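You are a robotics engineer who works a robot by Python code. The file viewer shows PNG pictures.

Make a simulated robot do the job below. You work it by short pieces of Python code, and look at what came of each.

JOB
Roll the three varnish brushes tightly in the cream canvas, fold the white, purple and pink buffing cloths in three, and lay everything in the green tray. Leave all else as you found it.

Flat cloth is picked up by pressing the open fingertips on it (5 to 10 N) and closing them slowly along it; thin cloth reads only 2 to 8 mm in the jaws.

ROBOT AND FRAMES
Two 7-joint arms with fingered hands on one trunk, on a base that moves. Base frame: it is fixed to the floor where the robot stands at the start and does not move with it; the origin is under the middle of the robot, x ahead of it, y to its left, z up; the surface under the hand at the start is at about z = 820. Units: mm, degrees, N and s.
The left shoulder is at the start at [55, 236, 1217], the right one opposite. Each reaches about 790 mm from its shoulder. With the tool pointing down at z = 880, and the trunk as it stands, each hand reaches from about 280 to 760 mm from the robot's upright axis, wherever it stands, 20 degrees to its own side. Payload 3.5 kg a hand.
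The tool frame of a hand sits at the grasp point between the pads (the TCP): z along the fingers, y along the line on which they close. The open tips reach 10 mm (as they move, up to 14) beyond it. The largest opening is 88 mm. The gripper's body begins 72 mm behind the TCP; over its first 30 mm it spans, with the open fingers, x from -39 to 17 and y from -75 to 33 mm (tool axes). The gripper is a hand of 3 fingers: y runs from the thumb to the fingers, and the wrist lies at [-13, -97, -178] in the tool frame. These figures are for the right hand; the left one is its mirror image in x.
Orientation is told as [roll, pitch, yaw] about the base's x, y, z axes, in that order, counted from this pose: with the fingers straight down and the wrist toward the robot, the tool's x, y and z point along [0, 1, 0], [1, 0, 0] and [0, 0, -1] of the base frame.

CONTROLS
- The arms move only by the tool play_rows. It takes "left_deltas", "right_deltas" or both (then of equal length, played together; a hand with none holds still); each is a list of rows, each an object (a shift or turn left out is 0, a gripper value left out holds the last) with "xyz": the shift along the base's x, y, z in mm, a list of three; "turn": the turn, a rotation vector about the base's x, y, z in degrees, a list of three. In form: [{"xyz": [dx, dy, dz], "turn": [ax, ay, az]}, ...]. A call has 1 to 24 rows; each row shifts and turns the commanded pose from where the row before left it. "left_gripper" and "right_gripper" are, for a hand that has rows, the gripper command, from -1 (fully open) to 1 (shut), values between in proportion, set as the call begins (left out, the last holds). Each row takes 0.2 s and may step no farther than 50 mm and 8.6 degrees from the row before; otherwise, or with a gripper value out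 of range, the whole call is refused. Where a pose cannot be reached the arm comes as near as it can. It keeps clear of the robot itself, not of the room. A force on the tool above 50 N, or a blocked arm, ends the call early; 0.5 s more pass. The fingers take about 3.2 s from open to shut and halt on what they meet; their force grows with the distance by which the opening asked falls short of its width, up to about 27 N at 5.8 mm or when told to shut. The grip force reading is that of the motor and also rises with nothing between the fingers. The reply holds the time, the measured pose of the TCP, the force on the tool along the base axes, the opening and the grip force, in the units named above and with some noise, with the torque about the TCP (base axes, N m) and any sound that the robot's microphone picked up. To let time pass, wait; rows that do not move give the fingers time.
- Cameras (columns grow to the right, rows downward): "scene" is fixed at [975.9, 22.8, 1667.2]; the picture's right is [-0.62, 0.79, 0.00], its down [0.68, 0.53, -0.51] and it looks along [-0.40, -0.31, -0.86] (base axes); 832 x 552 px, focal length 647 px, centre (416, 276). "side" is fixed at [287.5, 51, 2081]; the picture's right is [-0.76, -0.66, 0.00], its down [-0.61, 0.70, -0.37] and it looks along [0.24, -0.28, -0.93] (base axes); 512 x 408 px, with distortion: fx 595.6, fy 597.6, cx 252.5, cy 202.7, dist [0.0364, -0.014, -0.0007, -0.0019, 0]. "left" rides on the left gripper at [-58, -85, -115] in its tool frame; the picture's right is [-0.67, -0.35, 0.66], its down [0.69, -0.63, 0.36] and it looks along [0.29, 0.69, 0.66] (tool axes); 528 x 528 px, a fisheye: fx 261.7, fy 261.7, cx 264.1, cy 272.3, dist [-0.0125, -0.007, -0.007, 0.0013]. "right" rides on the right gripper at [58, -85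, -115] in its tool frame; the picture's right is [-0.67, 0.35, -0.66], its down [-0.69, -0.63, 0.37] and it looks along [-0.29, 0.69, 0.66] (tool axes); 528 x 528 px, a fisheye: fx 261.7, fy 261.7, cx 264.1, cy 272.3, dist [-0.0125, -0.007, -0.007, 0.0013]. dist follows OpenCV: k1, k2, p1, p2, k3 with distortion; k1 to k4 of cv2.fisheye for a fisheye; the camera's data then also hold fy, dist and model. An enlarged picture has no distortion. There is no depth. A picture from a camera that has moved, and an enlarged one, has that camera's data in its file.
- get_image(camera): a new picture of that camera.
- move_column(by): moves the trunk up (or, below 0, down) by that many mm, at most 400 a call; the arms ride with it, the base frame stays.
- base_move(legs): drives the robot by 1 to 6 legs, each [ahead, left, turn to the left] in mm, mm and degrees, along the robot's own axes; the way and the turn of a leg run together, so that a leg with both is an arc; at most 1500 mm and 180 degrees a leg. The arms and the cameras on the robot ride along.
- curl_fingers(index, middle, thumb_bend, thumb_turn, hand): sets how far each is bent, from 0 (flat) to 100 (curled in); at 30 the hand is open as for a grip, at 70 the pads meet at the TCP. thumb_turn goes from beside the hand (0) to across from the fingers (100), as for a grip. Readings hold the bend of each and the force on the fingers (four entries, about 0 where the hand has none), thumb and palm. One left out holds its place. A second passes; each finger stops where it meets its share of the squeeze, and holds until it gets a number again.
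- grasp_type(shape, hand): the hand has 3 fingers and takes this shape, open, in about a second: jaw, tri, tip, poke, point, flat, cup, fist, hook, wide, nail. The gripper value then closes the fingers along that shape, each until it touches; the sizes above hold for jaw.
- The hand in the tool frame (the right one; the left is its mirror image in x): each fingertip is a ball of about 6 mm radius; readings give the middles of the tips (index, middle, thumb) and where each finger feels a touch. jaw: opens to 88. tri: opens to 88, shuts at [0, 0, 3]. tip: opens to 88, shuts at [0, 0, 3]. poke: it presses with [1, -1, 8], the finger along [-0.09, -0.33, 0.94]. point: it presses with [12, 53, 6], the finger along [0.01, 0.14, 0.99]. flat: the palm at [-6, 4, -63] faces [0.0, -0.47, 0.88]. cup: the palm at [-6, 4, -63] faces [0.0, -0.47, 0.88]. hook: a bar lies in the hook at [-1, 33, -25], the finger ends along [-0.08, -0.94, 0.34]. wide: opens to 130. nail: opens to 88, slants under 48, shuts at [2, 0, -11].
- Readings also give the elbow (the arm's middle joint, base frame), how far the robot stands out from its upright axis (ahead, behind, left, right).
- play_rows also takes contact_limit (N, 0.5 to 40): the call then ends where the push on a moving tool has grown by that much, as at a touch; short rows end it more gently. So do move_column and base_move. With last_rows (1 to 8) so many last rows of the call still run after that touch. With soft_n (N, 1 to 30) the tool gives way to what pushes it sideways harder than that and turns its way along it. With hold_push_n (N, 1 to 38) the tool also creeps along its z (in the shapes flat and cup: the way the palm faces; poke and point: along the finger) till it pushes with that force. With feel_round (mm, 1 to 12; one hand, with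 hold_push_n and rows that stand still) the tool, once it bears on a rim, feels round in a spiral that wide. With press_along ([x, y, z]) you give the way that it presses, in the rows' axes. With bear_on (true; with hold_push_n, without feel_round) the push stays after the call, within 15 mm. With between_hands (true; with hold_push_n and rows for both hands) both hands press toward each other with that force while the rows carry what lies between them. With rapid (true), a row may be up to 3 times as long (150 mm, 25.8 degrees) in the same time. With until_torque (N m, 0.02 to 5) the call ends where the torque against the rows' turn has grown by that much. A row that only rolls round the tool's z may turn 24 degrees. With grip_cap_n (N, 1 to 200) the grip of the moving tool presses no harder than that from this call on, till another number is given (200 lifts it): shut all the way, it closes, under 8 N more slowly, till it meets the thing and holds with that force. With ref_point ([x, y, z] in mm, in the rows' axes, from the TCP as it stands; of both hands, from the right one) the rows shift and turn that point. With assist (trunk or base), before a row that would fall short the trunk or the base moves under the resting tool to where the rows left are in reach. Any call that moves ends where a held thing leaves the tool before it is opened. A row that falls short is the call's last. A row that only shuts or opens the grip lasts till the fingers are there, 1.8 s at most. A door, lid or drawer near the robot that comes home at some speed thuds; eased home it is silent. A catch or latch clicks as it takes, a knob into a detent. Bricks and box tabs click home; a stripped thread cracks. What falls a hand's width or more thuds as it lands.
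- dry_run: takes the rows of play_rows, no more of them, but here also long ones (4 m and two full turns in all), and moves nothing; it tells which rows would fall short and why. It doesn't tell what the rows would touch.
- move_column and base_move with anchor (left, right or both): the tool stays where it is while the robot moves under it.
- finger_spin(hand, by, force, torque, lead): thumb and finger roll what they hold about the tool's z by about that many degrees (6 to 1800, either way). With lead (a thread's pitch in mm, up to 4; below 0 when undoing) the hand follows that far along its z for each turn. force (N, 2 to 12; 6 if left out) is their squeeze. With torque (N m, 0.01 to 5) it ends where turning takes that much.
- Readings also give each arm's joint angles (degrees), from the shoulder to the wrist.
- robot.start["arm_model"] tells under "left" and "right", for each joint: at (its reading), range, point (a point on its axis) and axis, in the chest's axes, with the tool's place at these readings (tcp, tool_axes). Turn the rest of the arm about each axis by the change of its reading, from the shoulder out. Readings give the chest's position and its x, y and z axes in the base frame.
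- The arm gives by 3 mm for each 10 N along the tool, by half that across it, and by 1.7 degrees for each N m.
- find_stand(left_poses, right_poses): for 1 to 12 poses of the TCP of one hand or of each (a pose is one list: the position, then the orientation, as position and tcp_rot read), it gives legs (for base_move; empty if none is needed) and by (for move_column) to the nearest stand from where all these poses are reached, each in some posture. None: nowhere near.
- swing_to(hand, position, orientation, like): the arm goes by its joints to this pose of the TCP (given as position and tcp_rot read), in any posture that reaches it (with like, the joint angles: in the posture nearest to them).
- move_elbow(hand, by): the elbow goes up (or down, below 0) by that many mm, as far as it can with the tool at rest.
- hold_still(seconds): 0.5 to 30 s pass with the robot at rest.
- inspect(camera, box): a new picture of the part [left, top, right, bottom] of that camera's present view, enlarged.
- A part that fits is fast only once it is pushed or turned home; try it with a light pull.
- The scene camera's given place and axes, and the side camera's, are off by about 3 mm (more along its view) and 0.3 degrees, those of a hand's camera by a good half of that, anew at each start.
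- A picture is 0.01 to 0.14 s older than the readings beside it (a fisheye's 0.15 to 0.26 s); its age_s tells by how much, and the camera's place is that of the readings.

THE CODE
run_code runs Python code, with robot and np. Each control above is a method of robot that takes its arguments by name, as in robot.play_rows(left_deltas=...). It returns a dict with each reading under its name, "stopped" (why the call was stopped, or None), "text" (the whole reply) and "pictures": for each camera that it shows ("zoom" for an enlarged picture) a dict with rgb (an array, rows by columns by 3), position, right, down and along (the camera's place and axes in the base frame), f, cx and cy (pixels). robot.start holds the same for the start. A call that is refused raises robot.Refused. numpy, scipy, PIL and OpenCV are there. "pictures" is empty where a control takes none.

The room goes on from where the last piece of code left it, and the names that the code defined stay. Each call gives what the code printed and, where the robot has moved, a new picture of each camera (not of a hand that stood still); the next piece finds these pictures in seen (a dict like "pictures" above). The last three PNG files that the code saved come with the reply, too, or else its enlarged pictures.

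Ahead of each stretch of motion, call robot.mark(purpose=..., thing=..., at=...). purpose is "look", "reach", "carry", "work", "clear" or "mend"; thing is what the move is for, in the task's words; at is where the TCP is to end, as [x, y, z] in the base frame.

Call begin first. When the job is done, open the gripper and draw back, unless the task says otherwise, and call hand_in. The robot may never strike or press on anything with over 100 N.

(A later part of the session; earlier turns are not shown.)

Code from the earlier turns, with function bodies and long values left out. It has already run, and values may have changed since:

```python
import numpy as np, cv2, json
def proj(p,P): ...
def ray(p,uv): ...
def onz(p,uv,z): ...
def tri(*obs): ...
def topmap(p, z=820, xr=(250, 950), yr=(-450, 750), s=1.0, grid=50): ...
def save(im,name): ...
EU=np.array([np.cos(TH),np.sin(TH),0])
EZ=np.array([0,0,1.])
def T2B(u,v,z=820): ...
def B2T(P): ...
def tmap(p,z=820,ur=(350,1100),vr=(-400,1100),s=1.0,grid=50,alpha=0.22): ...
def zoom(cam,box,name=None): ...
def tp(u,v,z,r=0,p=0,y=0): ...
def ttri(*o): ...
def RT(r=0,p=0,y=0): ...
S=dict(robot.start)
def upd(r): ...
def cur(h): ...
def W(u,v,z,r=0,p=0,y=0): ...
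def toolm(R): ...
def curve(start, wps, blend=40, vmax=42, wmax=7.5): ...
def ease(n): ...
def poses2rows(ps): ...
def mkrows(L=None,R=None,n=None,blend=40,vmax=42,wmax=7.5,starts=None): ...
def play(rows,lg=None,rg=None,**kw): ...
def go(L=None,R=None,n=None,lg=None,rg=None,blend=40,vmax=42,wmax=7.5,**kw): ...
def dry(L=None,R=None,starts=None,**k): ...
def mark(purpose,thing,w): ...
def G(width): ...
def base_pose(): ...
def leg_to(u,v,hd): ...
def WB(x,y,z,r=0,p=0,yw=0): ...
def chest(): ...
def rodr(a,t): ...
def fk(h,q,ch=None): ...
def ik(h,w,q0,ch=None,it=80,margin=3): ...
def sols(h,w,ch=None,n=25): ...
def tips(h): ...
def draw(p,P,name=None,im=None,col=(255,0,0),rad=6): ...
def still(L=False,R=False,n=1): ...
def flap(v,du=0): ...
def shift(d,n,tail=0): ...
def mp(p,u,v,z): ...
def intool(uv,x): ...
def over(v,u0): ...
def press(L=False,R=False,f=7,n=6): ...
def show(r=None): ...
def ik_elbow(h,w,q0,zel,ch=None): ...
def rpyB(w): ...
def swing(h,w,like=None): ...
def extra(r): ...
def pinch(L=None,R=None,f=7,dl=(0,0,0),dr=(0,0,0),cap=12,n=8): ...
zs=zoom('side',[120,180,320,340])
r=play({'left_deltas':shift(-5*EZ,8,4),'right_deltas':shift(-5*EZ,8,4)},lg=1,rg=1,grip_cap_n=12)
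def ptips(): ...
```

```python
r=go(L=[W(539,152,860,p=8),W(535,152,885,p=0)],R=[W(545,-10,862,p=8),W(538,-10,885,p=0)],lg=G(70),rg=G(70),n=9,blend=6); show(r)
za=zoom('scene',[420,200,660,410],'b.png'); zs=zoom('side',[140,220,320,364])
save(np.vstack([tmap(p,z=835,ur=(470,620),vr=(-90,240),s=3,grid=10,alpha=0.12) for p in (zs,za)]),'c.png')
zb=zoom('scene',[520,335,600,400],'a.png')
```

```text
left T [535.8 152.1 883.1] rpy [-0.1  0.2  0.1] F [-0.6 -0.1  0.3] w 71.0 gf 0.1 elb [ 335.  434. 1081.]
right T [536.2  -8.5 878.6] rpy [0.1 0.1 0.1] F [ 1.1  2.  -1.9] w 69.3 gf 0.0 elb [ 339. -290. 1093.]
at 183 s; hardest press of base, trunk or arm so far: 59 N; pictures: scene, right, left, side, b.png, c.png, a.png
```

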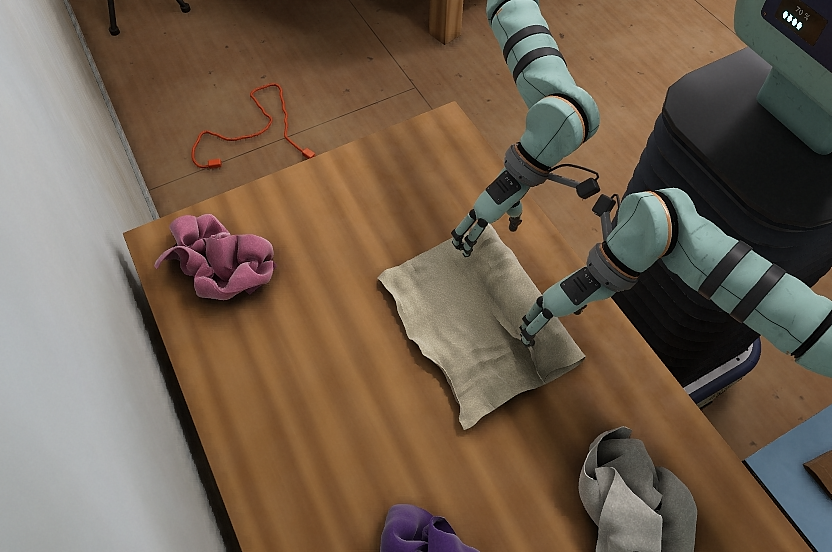

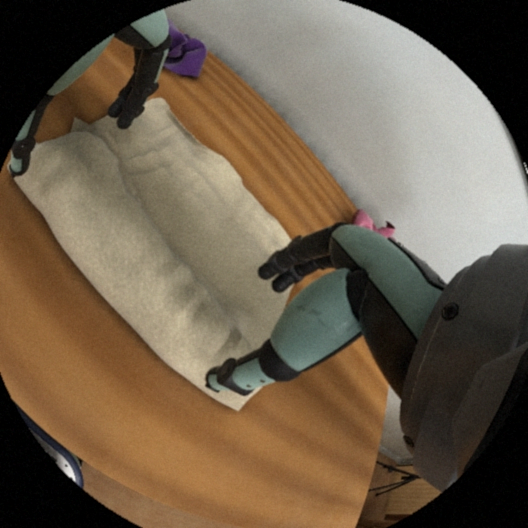

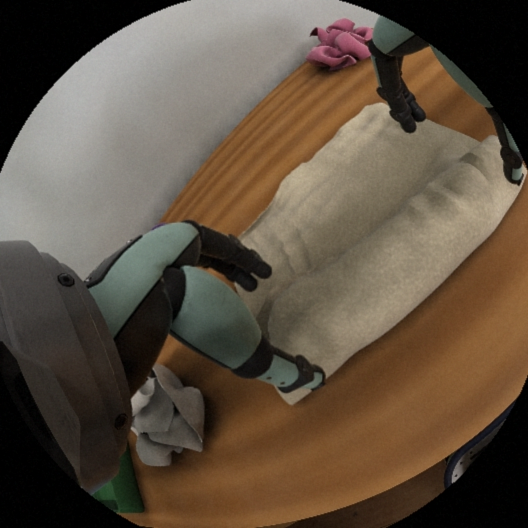

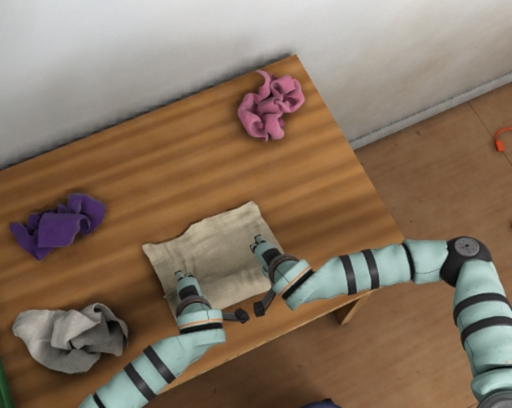

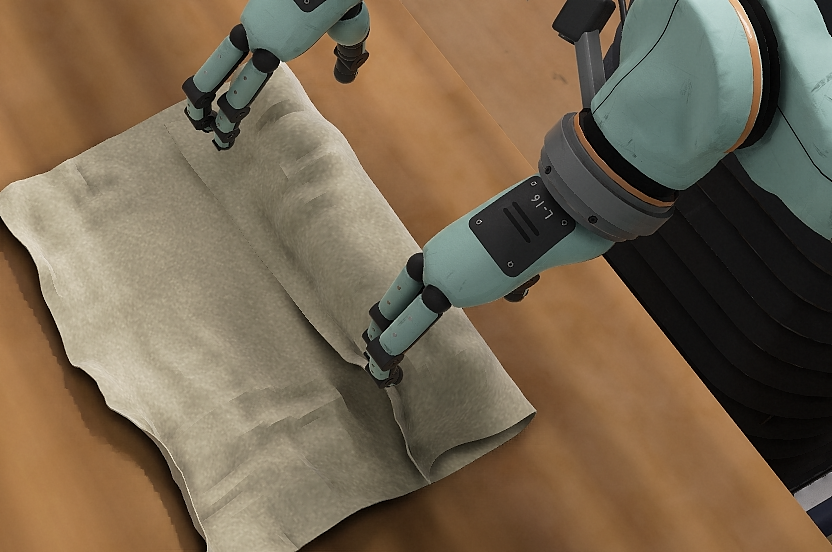

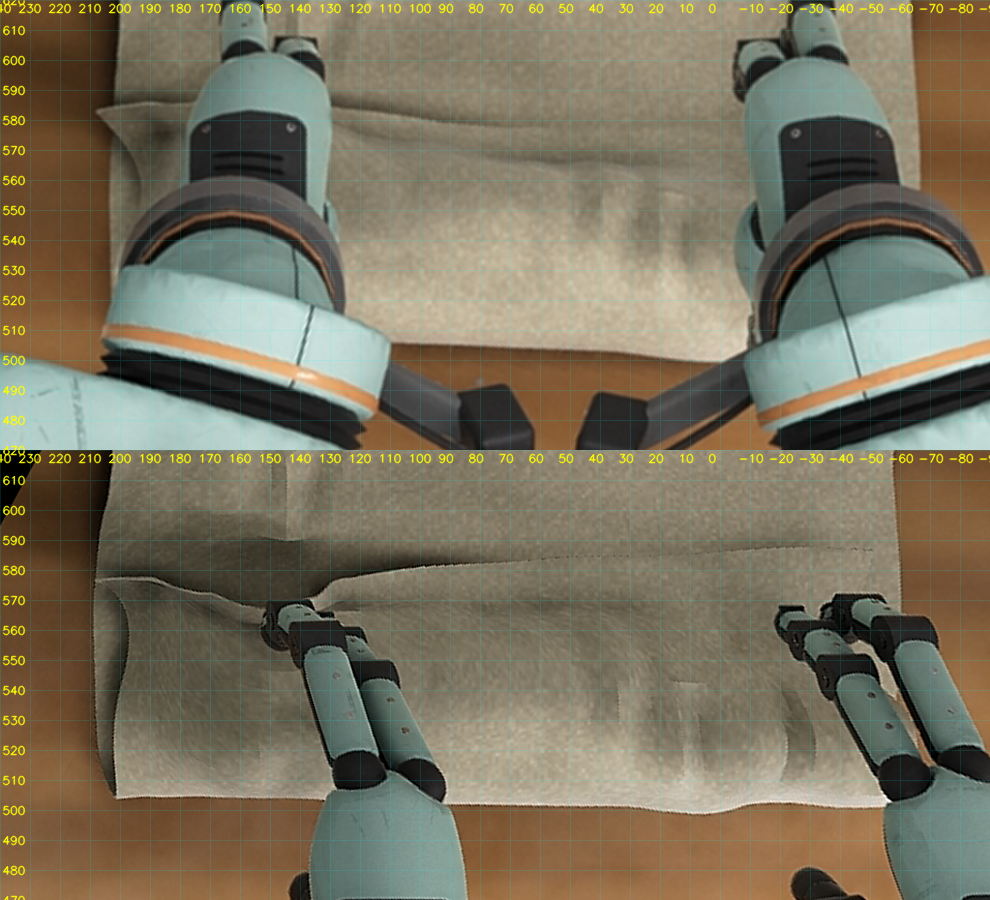

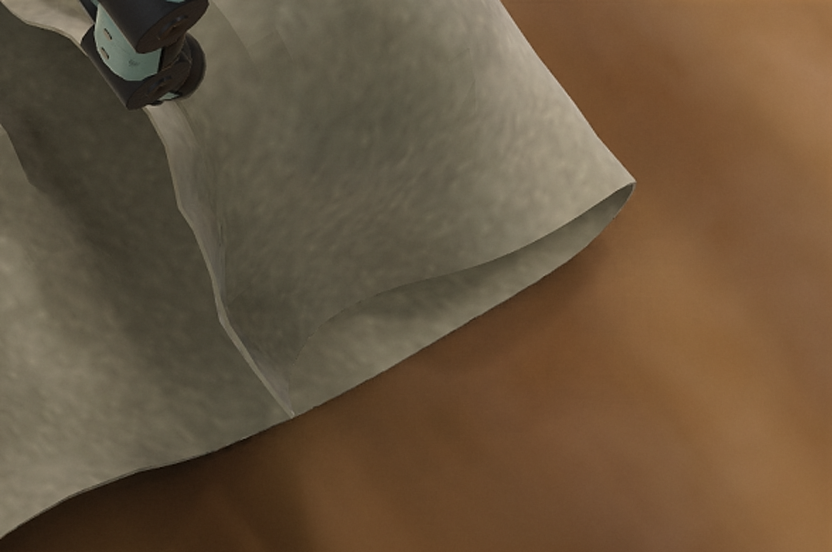

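```python
r=go(L=[W(540,150,862)],R=[W(541,-8,862)],lg=G(53),rg=G(56),n=4)
r=go(L=[W(540,150,832.5)],R=[W(541,-8,831.5)],n=7,contact_limit=6); show(r); ptips()
za=zoom('scene',[420,200,660,410],'b.png'); zc=zoom('left',[180,180,430,430],'a.png')
```

```text
> stopped in row 6 (right hand): the force on the tool changed by as much as was asked; the commanded pose now lies on the row's line, as far along as the tool got
left T [540.6 149.6 844.1] rpy [-0.3 -0.1  0.2] F [0.  0.7 1.3] w 34.0 gf 7.3 elb [ 328.  425. 1062.]
right T [540.9  -7.6 844.2] rpy [-0.1 -0.2  0.1] F [ 1.7  1.3 -0.9] w 55.2 gf 0.0 elb [ 335. -282. 1075.]
STOPPED stopped in row 6 (right hand): the force on the tool changed by as much as was asked; the commanded pose now lies on the row's line, as far along as the tool got
left [[562.5, 144.9, 841.5], [562.6, 159.3, 841.7], [519.6, 148.4, 842.3]]
right [[574.3, -2.3, 841.4], [575.1, -16.5, 841.3], [505.6, -7.7, 842.1]]
at 186 s; hardest press of base, trunk or arm so far: 59 N; pictures: scene, right, left, side, b.png, a.png
```

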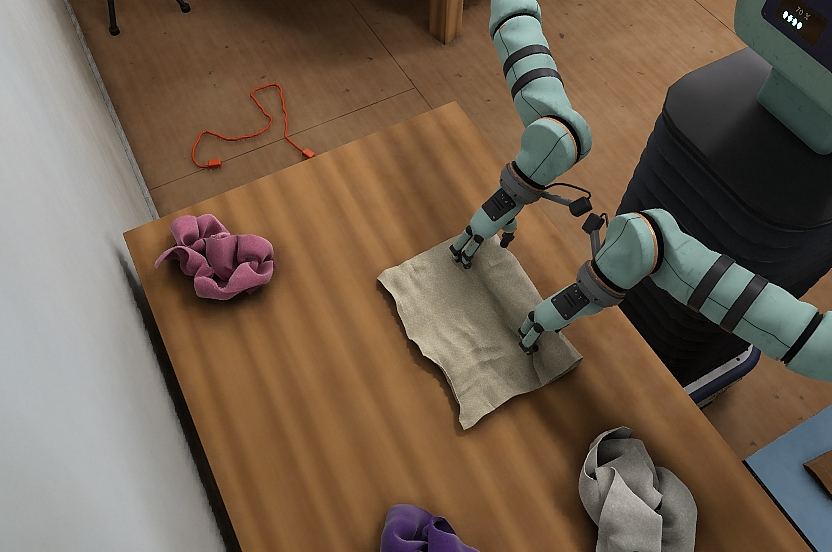

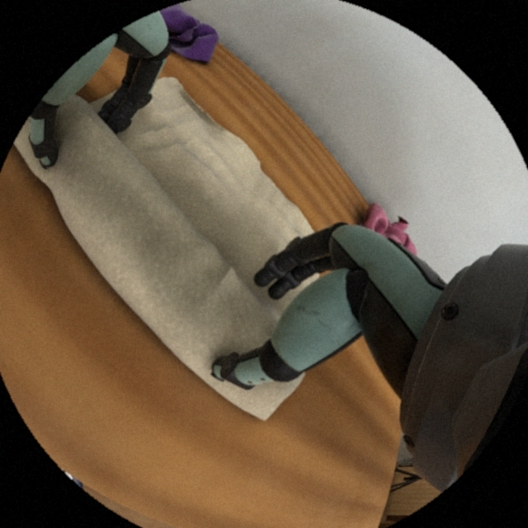

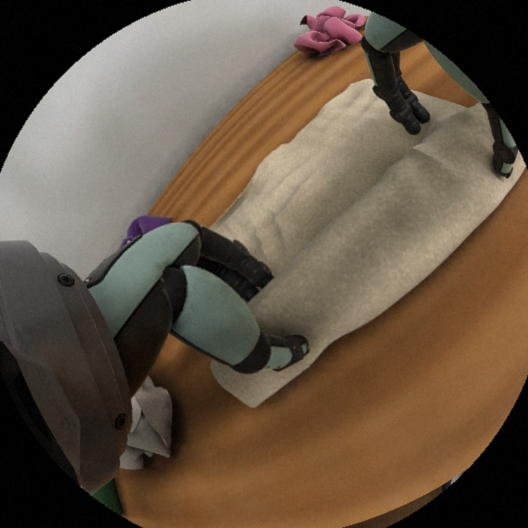

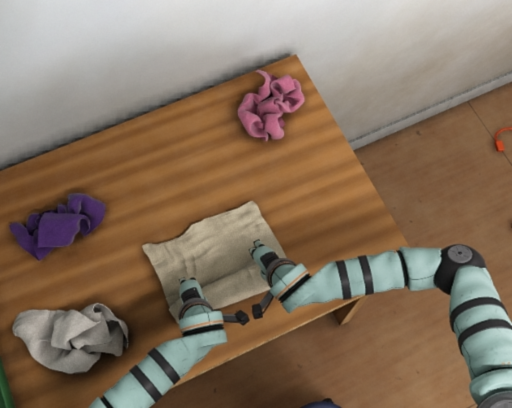

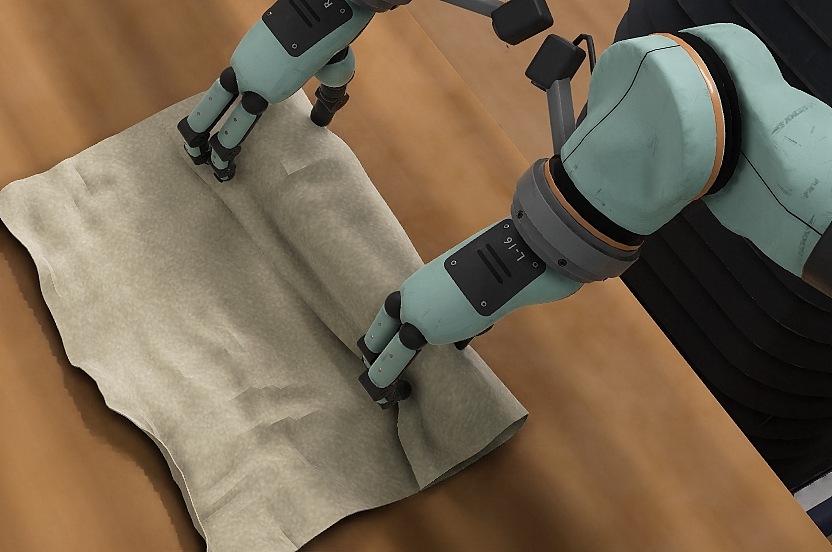

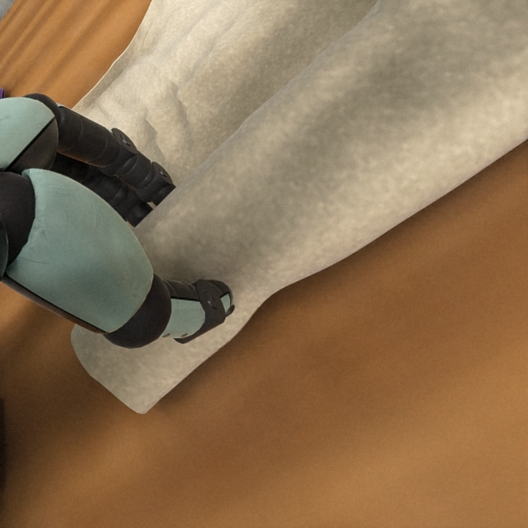

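```python
r=go(R=[W(537,-8,846)],rg=G(74),n=4)
r=go(R=[W(537,-8,838)],n=3,contact_limit=6); show(r)
r=play(still(True,True,11),rg=1,lg=1,grip_cap_n=12); show(r); ptips()
za=zoom('scene',[420,200,660,410],'b.png'); zd=zoom('right',[90,180,340,430],'a.png')
```

```text
left T [540.4 149.6 844.2] rpy [-0.3 -0.1  0.2] F [0.6 0.6 1.8] w 30.9 gf 0.5 elb [ 328.  425. 1062.]
right T [536.9  -7.3 838.6] rpy [0.1 0.3 0.1] F [ 2.7 -1.  -1.1] w 72.7 gf 0.0 elb [ 332. -282. 1071.]
left T [540.2 149.6 845. ] rpy [-0.3 -0.2  0.1] F [0.8 0.2 3.4] w 28.6 gf 12.4 elb [ 328.  425. 1062.]
right T [536.7  -7.7 839.9] rpy [ 0.1  0.2 -0. ] F [0.9 1.5 2.8] w 25.6 gf 12.3 elb [ 331. -283. 1072.]
left [[560.0, 144.0, 842.1], [560.2, 157.6, 841.5], [517.7, 150.7, 841.8]]
right [[549.1, -3.1, 835.9], [547.1, -16.3, 835.6], [502.0, -6.7, 838.0]]
at 194 s; hardest press of base, trunk or arm so far: 59 N; pictures: scene, right, left, side, b.png, a.png
```

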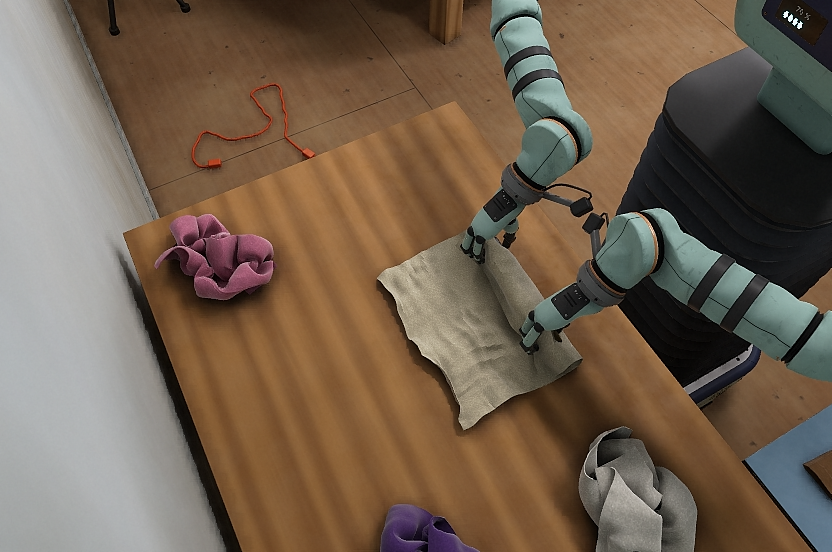

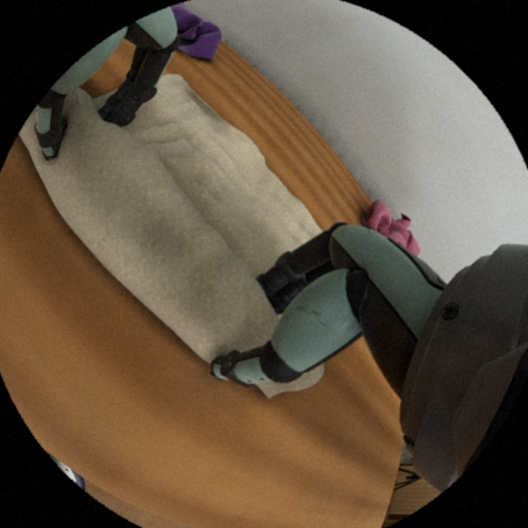

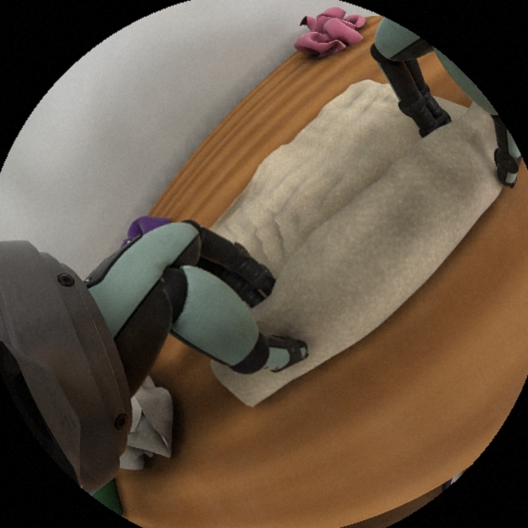

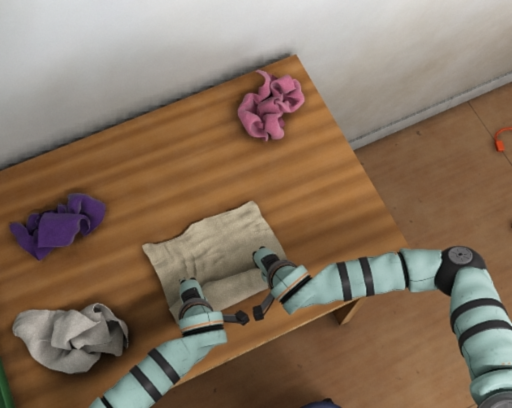

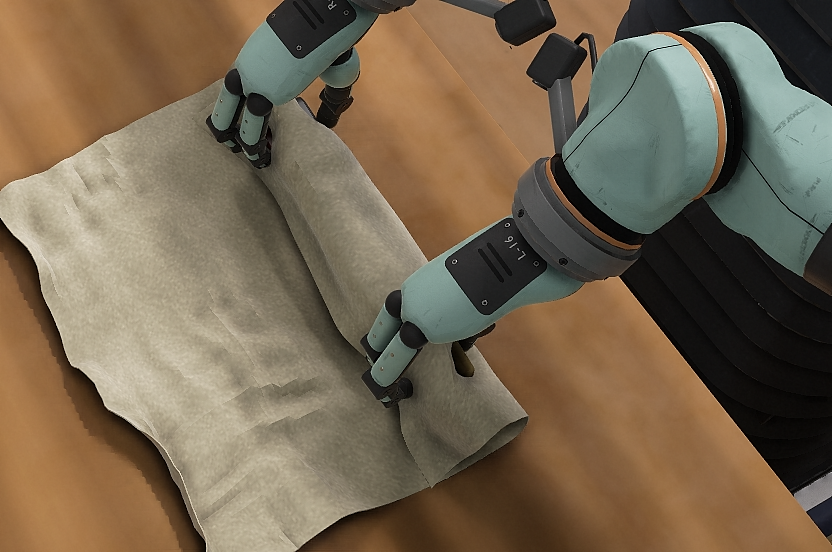

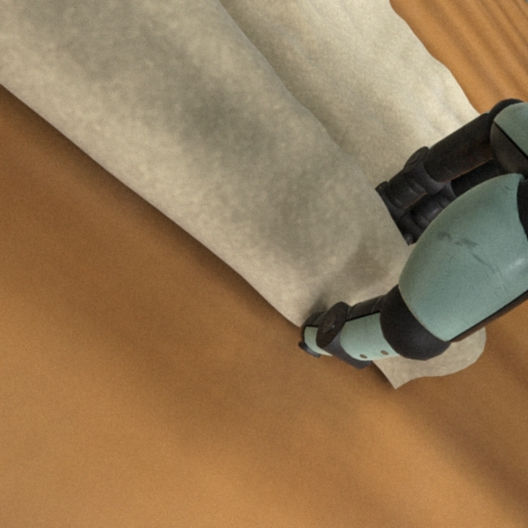

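```python
r=play(still(True,True,4),rg=1,lg=1,grip_cap_n=5); show(r); ptips()
za=zoom('scene',[520,310,600,370],'b.png'); zb=zoom('scene',[460,215,540,275],'a.png'); zc=zoom('left',[200,250,360,410],'c.png')
```

```text
left T [540.3 149.7 844.7] rpy [-0.3 -0.2  0.1] F [0.9 0.5 3. ] w 29.2 gf 6.0 elb [ 328.  425. 1062.]
right T [536.8  -7.7 839.5] rpy [ 0.1  0.2 -0. ] F [1.2 1.2 2.5] w 27.1 gf 5.5 elb [ 331. -283. 1072.]
left [[560.4, 145.1, 841.1], [560.4, 159.8, 842.1], [516.9, 150.5, 841.4]]
right [[549.1, -1.4, 835.1], [545.4, -18.3, 835.8], [500.0, -7.7, 837.9]]
at 198 s; hardest press of base, trunk or arm so far: 59 N; pictures: scene, side, b.png, a.png, c.png
```

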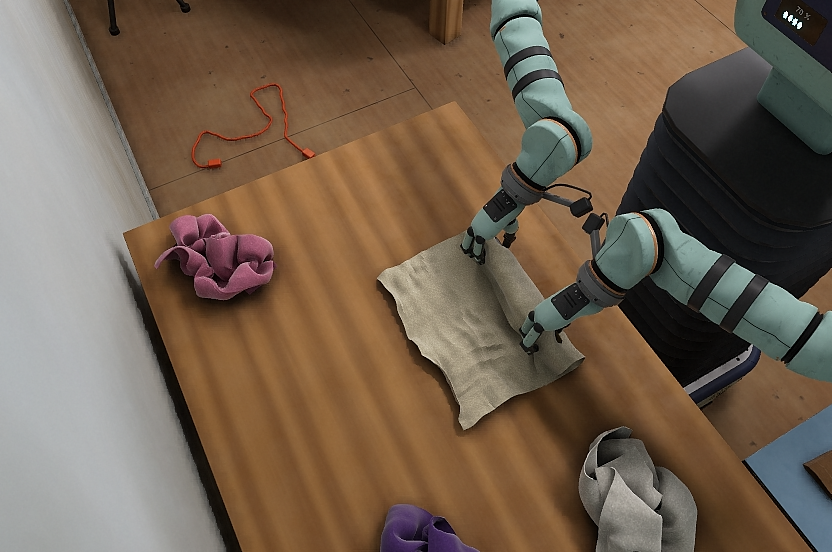

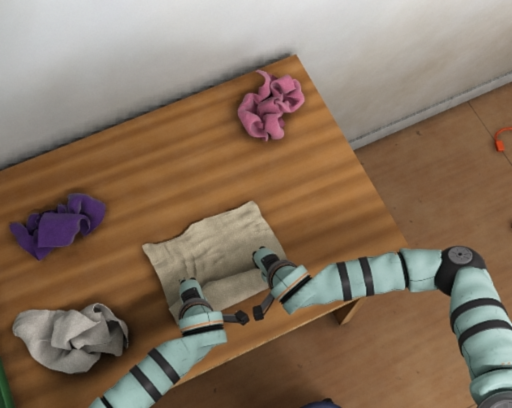

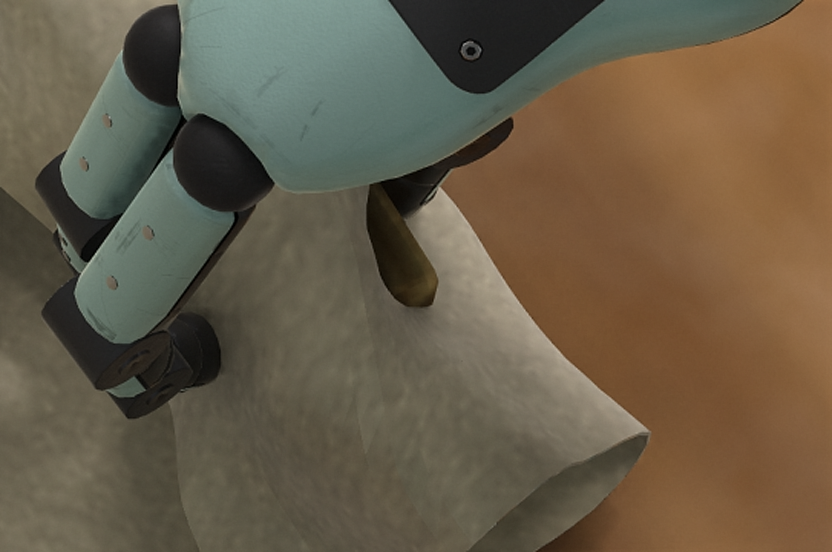

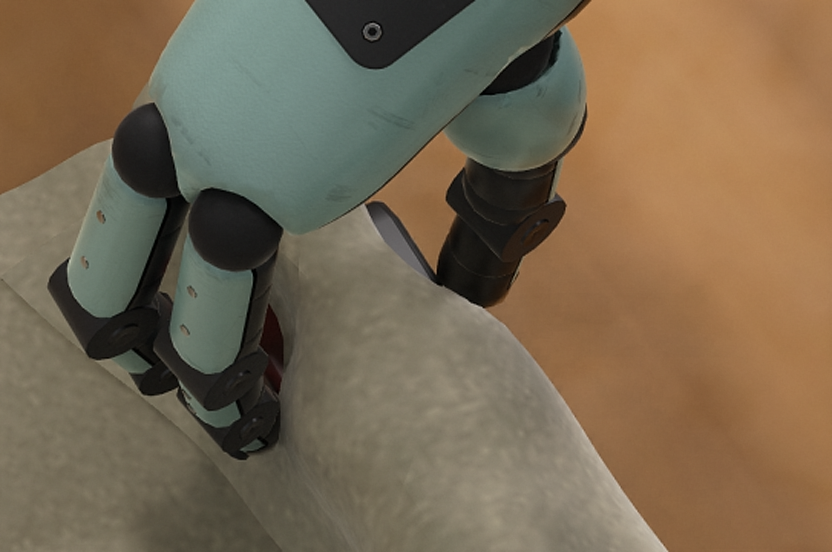

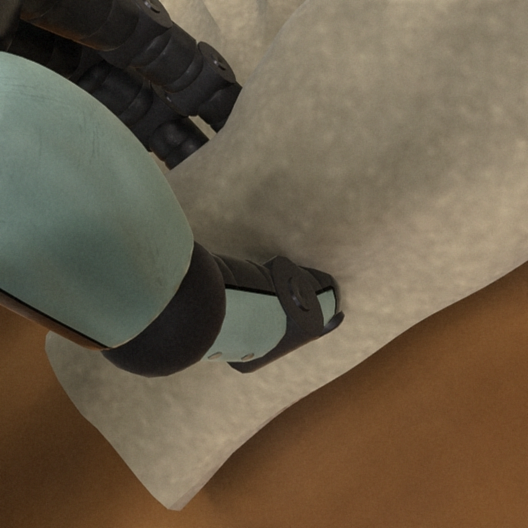

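```python
r=play({'left_deltas':shift(-1*EU,1,4)},lg=G(46)); show(r); ptips()
za=zoom('scene',[520,310,600,370],'b.png'); zc=zoom('left',[200,250,360,410],'c.png')
```

```text
left T [539.  149.8 844.2] rpy [-0.3 -0.1  0.2] F [1.1 0.3 0.7] w 46.2 gf 0.1 elb [ 328.  425. 1061.]
right T [536.6  -7.7 838.9] rpy [0.1 0.3 0.1] F [0.6 1.1 0.7] w 27.3 gf 2.7 elb [ 331. -283. 1072.]
left [[568.2, 145.1, 840.8], [567.7, 158.1, 841.2], [508.3, 149.3, 841.5]]
right [[547.5, -2.7, 834.9], [545.5, -16.9, 834.2], [499.8, -7.8, 837.4]]
at 199 s; hardest press of base, trunk or arm so far: 59 N; pictures: scene, left, side, b.png, c.png
```

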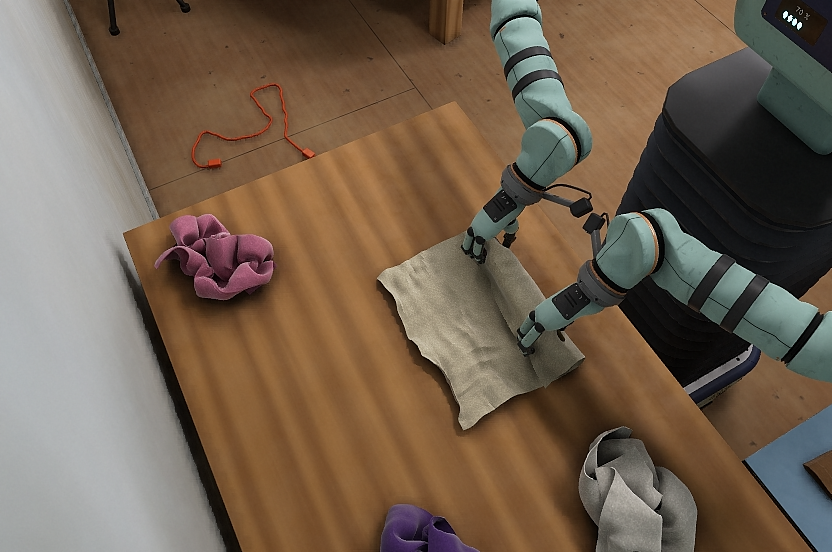

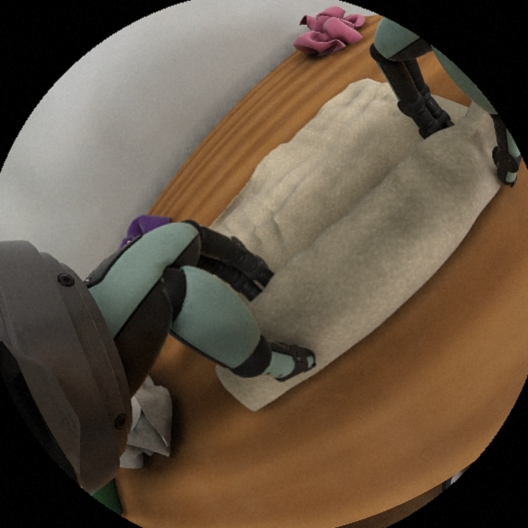

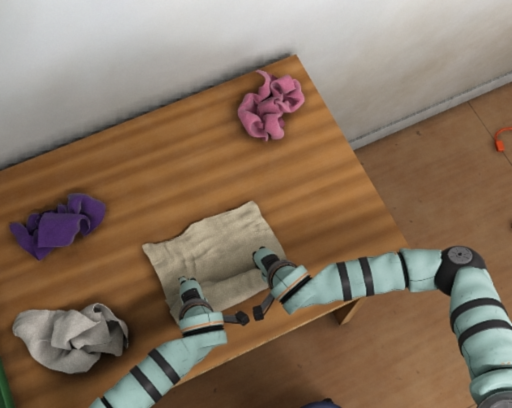

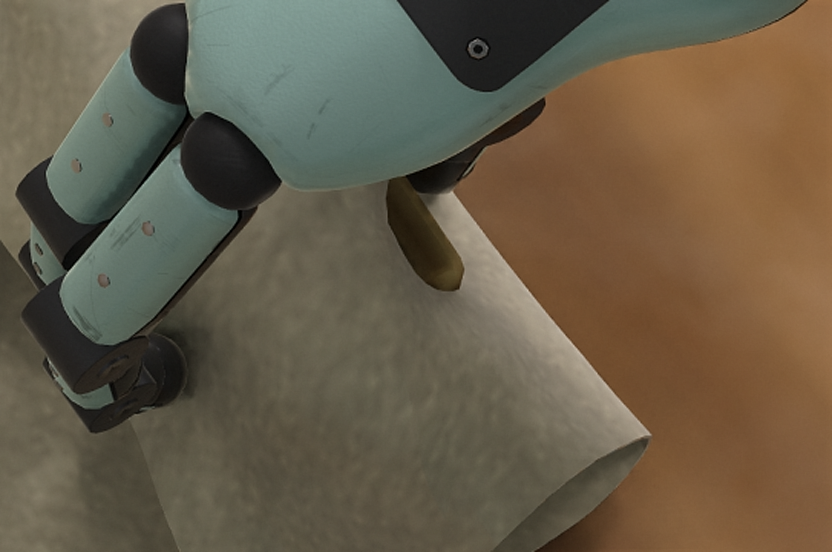

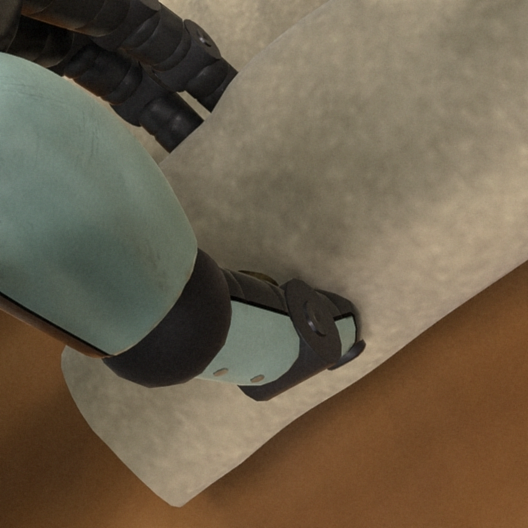

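```python
r=go(L=[W(536,148,841.5)],n=1)
r=play(still(True,True,8),lg=1,rg=1,grip_cap_n=7); show(r); ptips()
mark('work','cream canvas',W(512,148,842))
r=go(L=[W(534,148,847),W(512,148,847),W(510,148,842)],R=[W(536,-7.7,843),W(529,-7.7,843),W(528,-7.7,839)],n=7,blend=2); show(r); ptips()
za=zoom('scene',[380,200,660,440],'b.png'); zs=zoom('side',[120,190,320,350])
save(np.vstack([tmap(p,z=830,ur=(470,720),vr=(-90,240),s=2.4,grid=10,alpha=0.1) for p in (zs,za)]),'c.png')
```

```text
left T [535.4 148.  841.8] rpy [ 0.3  0.2 -0.4] F [ 1.6 -0.2  2.7] w 29.0 gf 6.9 elb [ 328.  424. 1060.]
right T [536.5  -7.7 839. ] rpy [0.1 0.3 0.1] F [0.8 2.  0.7] w 28.1 gf 6.9 elb [ 331. -283. 1072.]
left [[551.6, 143.1, 839.2], [551.3, 157.7, 837.7], [505.6, 148.2, 839.5]]
right [[546.3, -2.3, 834.9], [546.6, -16.5, 834.5], [500.5, -8.1, 837.1]]
left T [509.8 147.5 843.8] rpy [ 0.1 -0.1  0.1] F [0.6 1.4 6.3] w 28.8 gf 7.3 elb [ 319.  431. 1052.]
right T [527.6  -7.7 839.4] rpy [-0.2  0.  -0.3] F [ 1.6 -0.2  2.7] w 28.6 gf 7.1 elb [ 329. -285. 1069.]
left [[525.4, 143.9, 840.4], [524.7, 157.7, 840.2], [482.1, 146.6, 840.8]]
right [[536.4, -2.5, 837.0], [537.6, -16.7, 835.0], [491.2, -9.6, 836.9]]
at 205 s; hardest press of base, trunk or arm so far: 59 N; pictures: scene, right, left, side, b.png, c.png
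```

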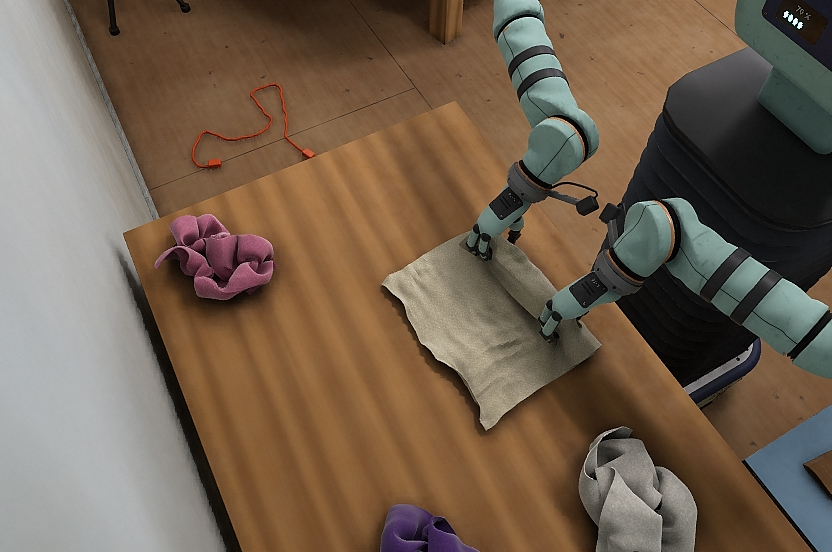

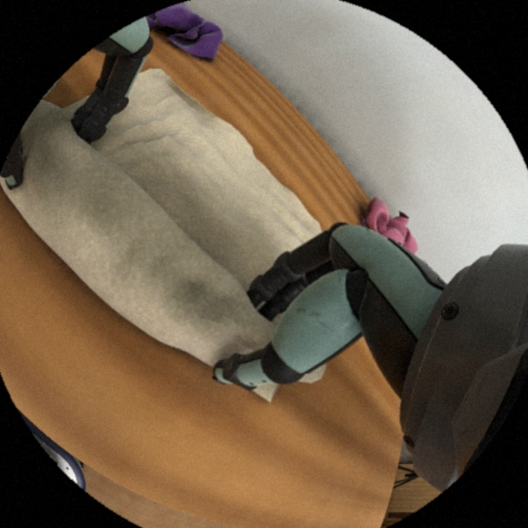

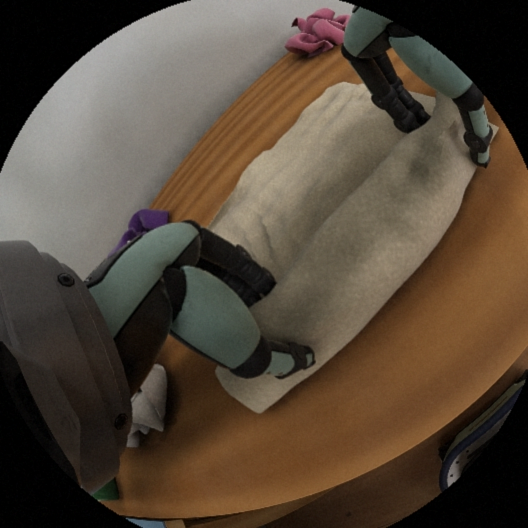

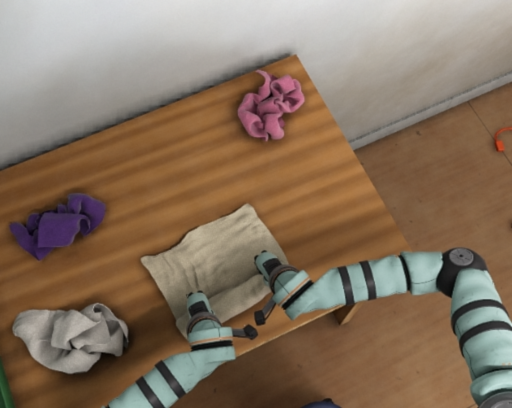

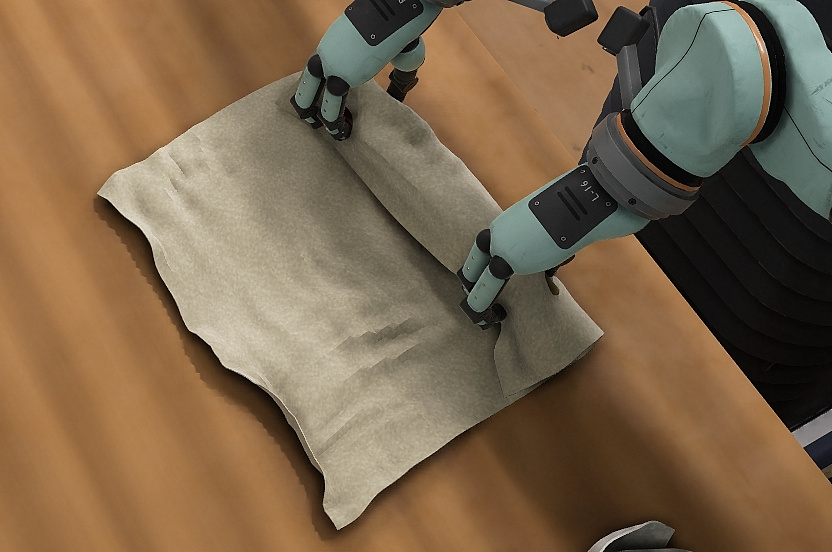

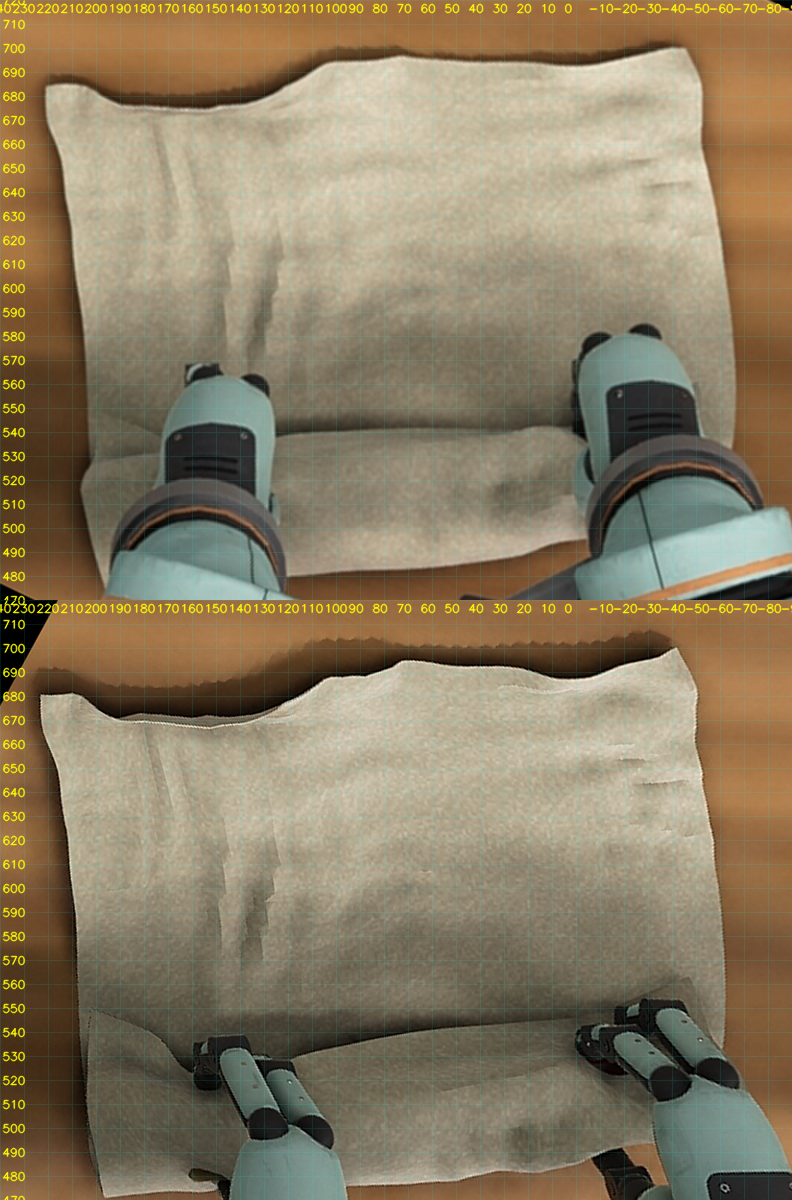

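```python
mark('clear','cream canvas',W(510,148,885))
r=play({'left_deltas':shift(-4*EU,3,2),'right_deltas':shift(-10*EU,3,2)},lg=G(46),rg=G(50),grip_cap_n=12)
mark('reach','cream canvas',W(652,165,830))
r=go(L=[W(506,148,885),W(652,165,885),W(652,165,855)],R=[W(518,-8,885),W(665,-12,885),W(665,-12,855)],blend=20,n=9); show(r)
za=zoom('scene',[370,200,660,440],'b.png')
save(tmap(za,z=826,ur=(450,720),vr=(-90,240),s=2.8,grid=10,alpha=0.1),'c.png')
```

```text
left T [652.1 164.5 854.2] rpy [-0.3  0.2 -0. ] F [-0.5 -1.   1.1] w 46.0 gf 0.0 elb [ 357.  383. 1086.]
right T [665.2 -12.2 854.3] rpy [ 0.  -0.2  0. ] F [1.8 0.  2.7] w 48.9 gf 0.1 elb [ 364. -223. 1095.]
at 208 s; hardest press of base, trunk or arm so far: 59 N; pictures: scene, right, left, side, b.png, c.png
```

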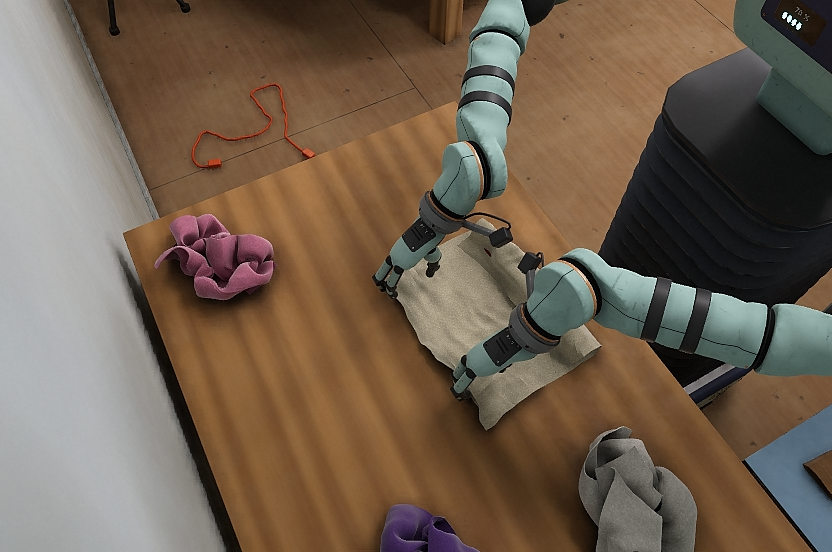

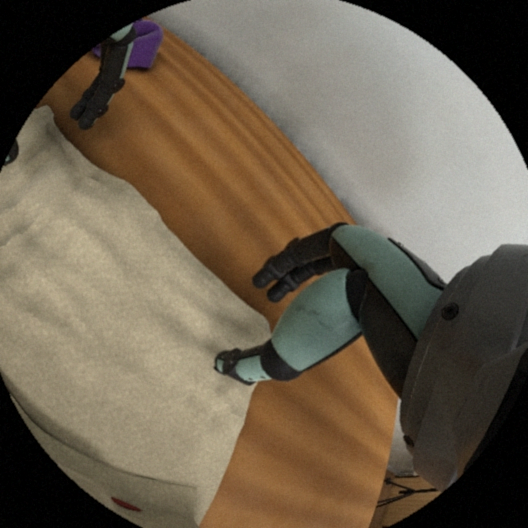

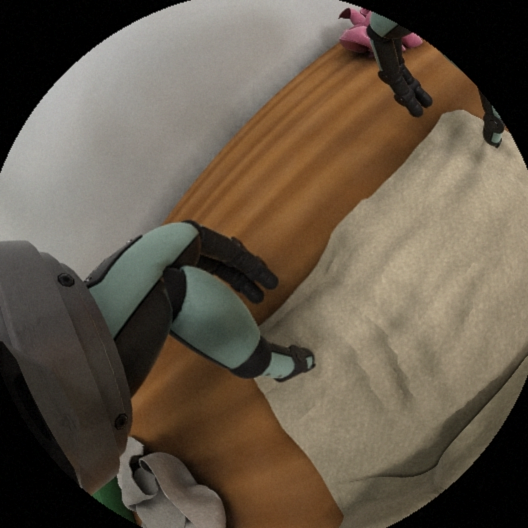

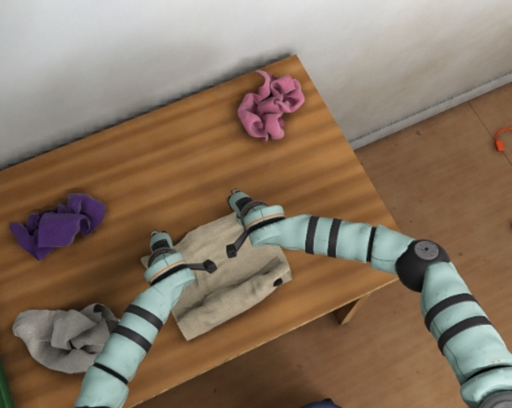

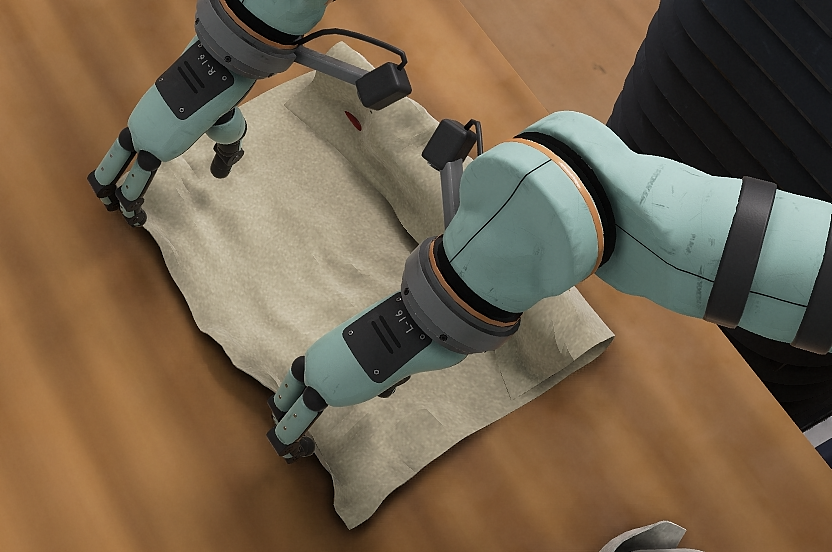

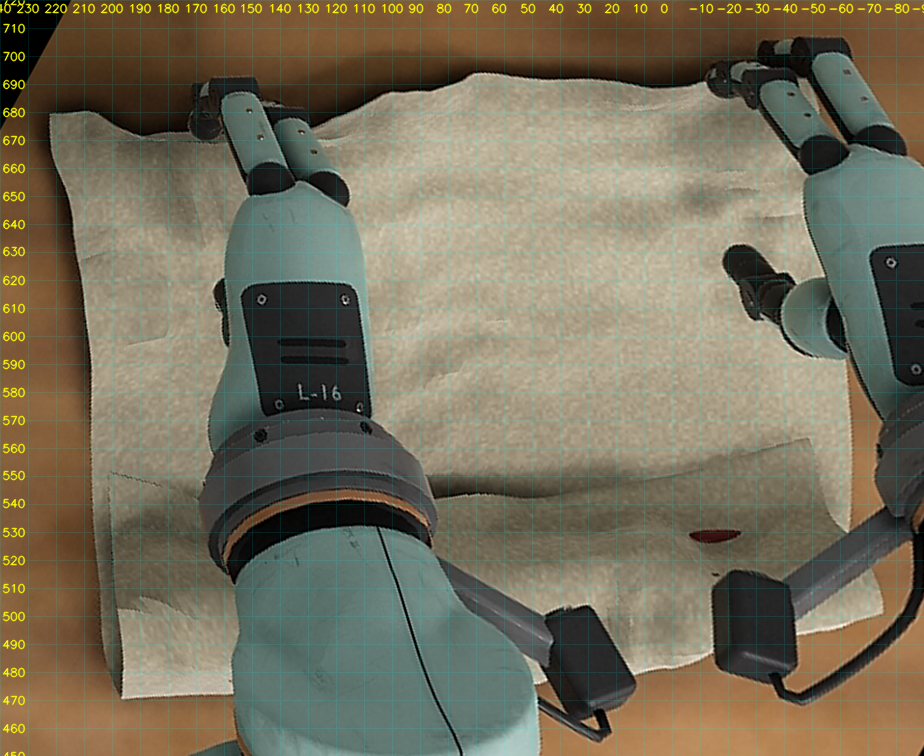

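```python
zs=zoom('side',[225,250,305,314],'a.png'); zs2=zoom('side',[160,280,240,344],'b.png'); zc=zoom('left',[330,330,528,528],'c.png')
```

```text
at 208 s; hardest press of base, trunk or arm so far: 59 N; pictures: a.png, b.png, c.png
```

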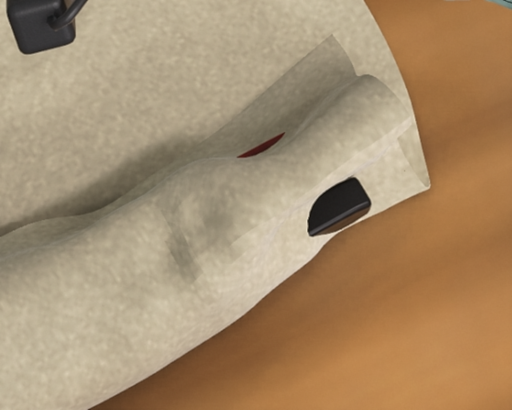

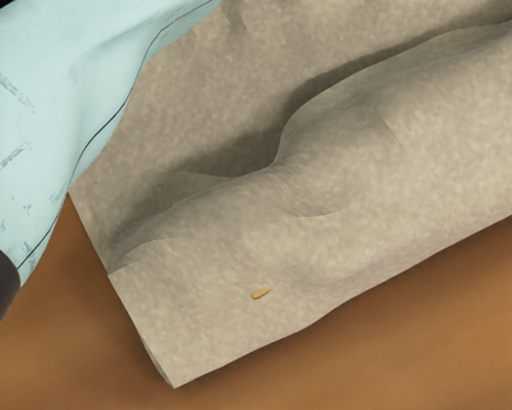

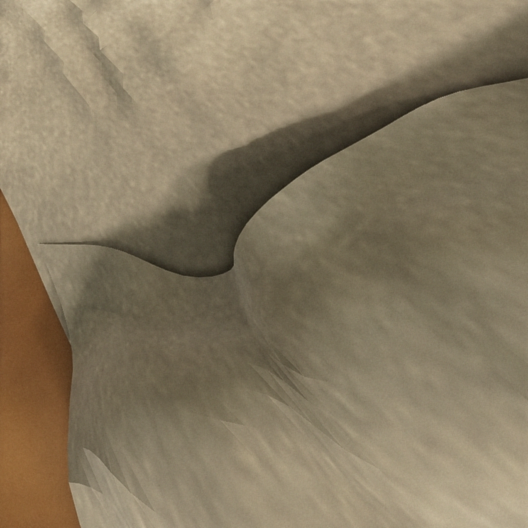

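```python
r=go(L=[W(654,165,845)],R=[W(667,-14,845)],lg=G(32),rg=G(32),n=4)
mark('work','cream canvas',W(450,165,838))
r=pinch(L=[W(654,165,830.2)],R=[W(667,-14,829)],dl=-7*EU,dr=-7*EU,f=6)
r=go(L=[W(645,165,846),W(628,165,872,p=-3)],R=[W(658,-14,846),W(641,-14,872,p=-3)],n=4,blend=8); show(r)
za=zoom('scene',[370,200,660,440],'b.png')
```

```text
left T [654.5 164.9 830.7] rpy [ 0.  -0.2  0.1] F [-0.9  0.9  7.2] w 30.0 gf 0.0 elb [ 355.  374. 1075.]
right T [666.7 -13.6 829.3] rpy [ 0.1 -0.2  0.1] F [2.8 0.5 5. ] w 32.8 gf 0.0 elb [ 361. -213. 1083.]
left T [646.8 163.9 831.4] rpy [ 0.  -0.1  0. ] F [0.4 0.3 7.2] w 0.0 gf 11.9 elb [ 353.  378. 1073.]
right T [660.2 -12.9 830. ] rpy [ 0.1 -0.1  0.1] F [1.8 2.1 6.9] w 0.0 gf 11.3 elb [ 359. -218. 1082.]
[[-1.8, 2.7, 2.8], [9.3, 2.2, 5.0], [1.3, -9.1, 3.5]] [[5.0, 1.1, 3.2], [-8.9, 0.5, 4.7], [-0.7, -7.8, 2.7]]
left T [628.  166.1 869.2] rpy [ 0.1 -2.8 -0. ] F [ 1.3 -2.4 -0.1] w 0.0 gf 12.1 elb [ 347.  406. 1080.]
right T [640.7 -14.6 868.9] rpy [ 0.1 -2.9  0.2] F [3.  4.9 0.4] w 0.0 gf 12.2 elb [ 355. -251. 1089.]
at 216 s; hardest press of base, trunk or arm so far: 59 N; pictures: scene, right, left, side, b.png
```

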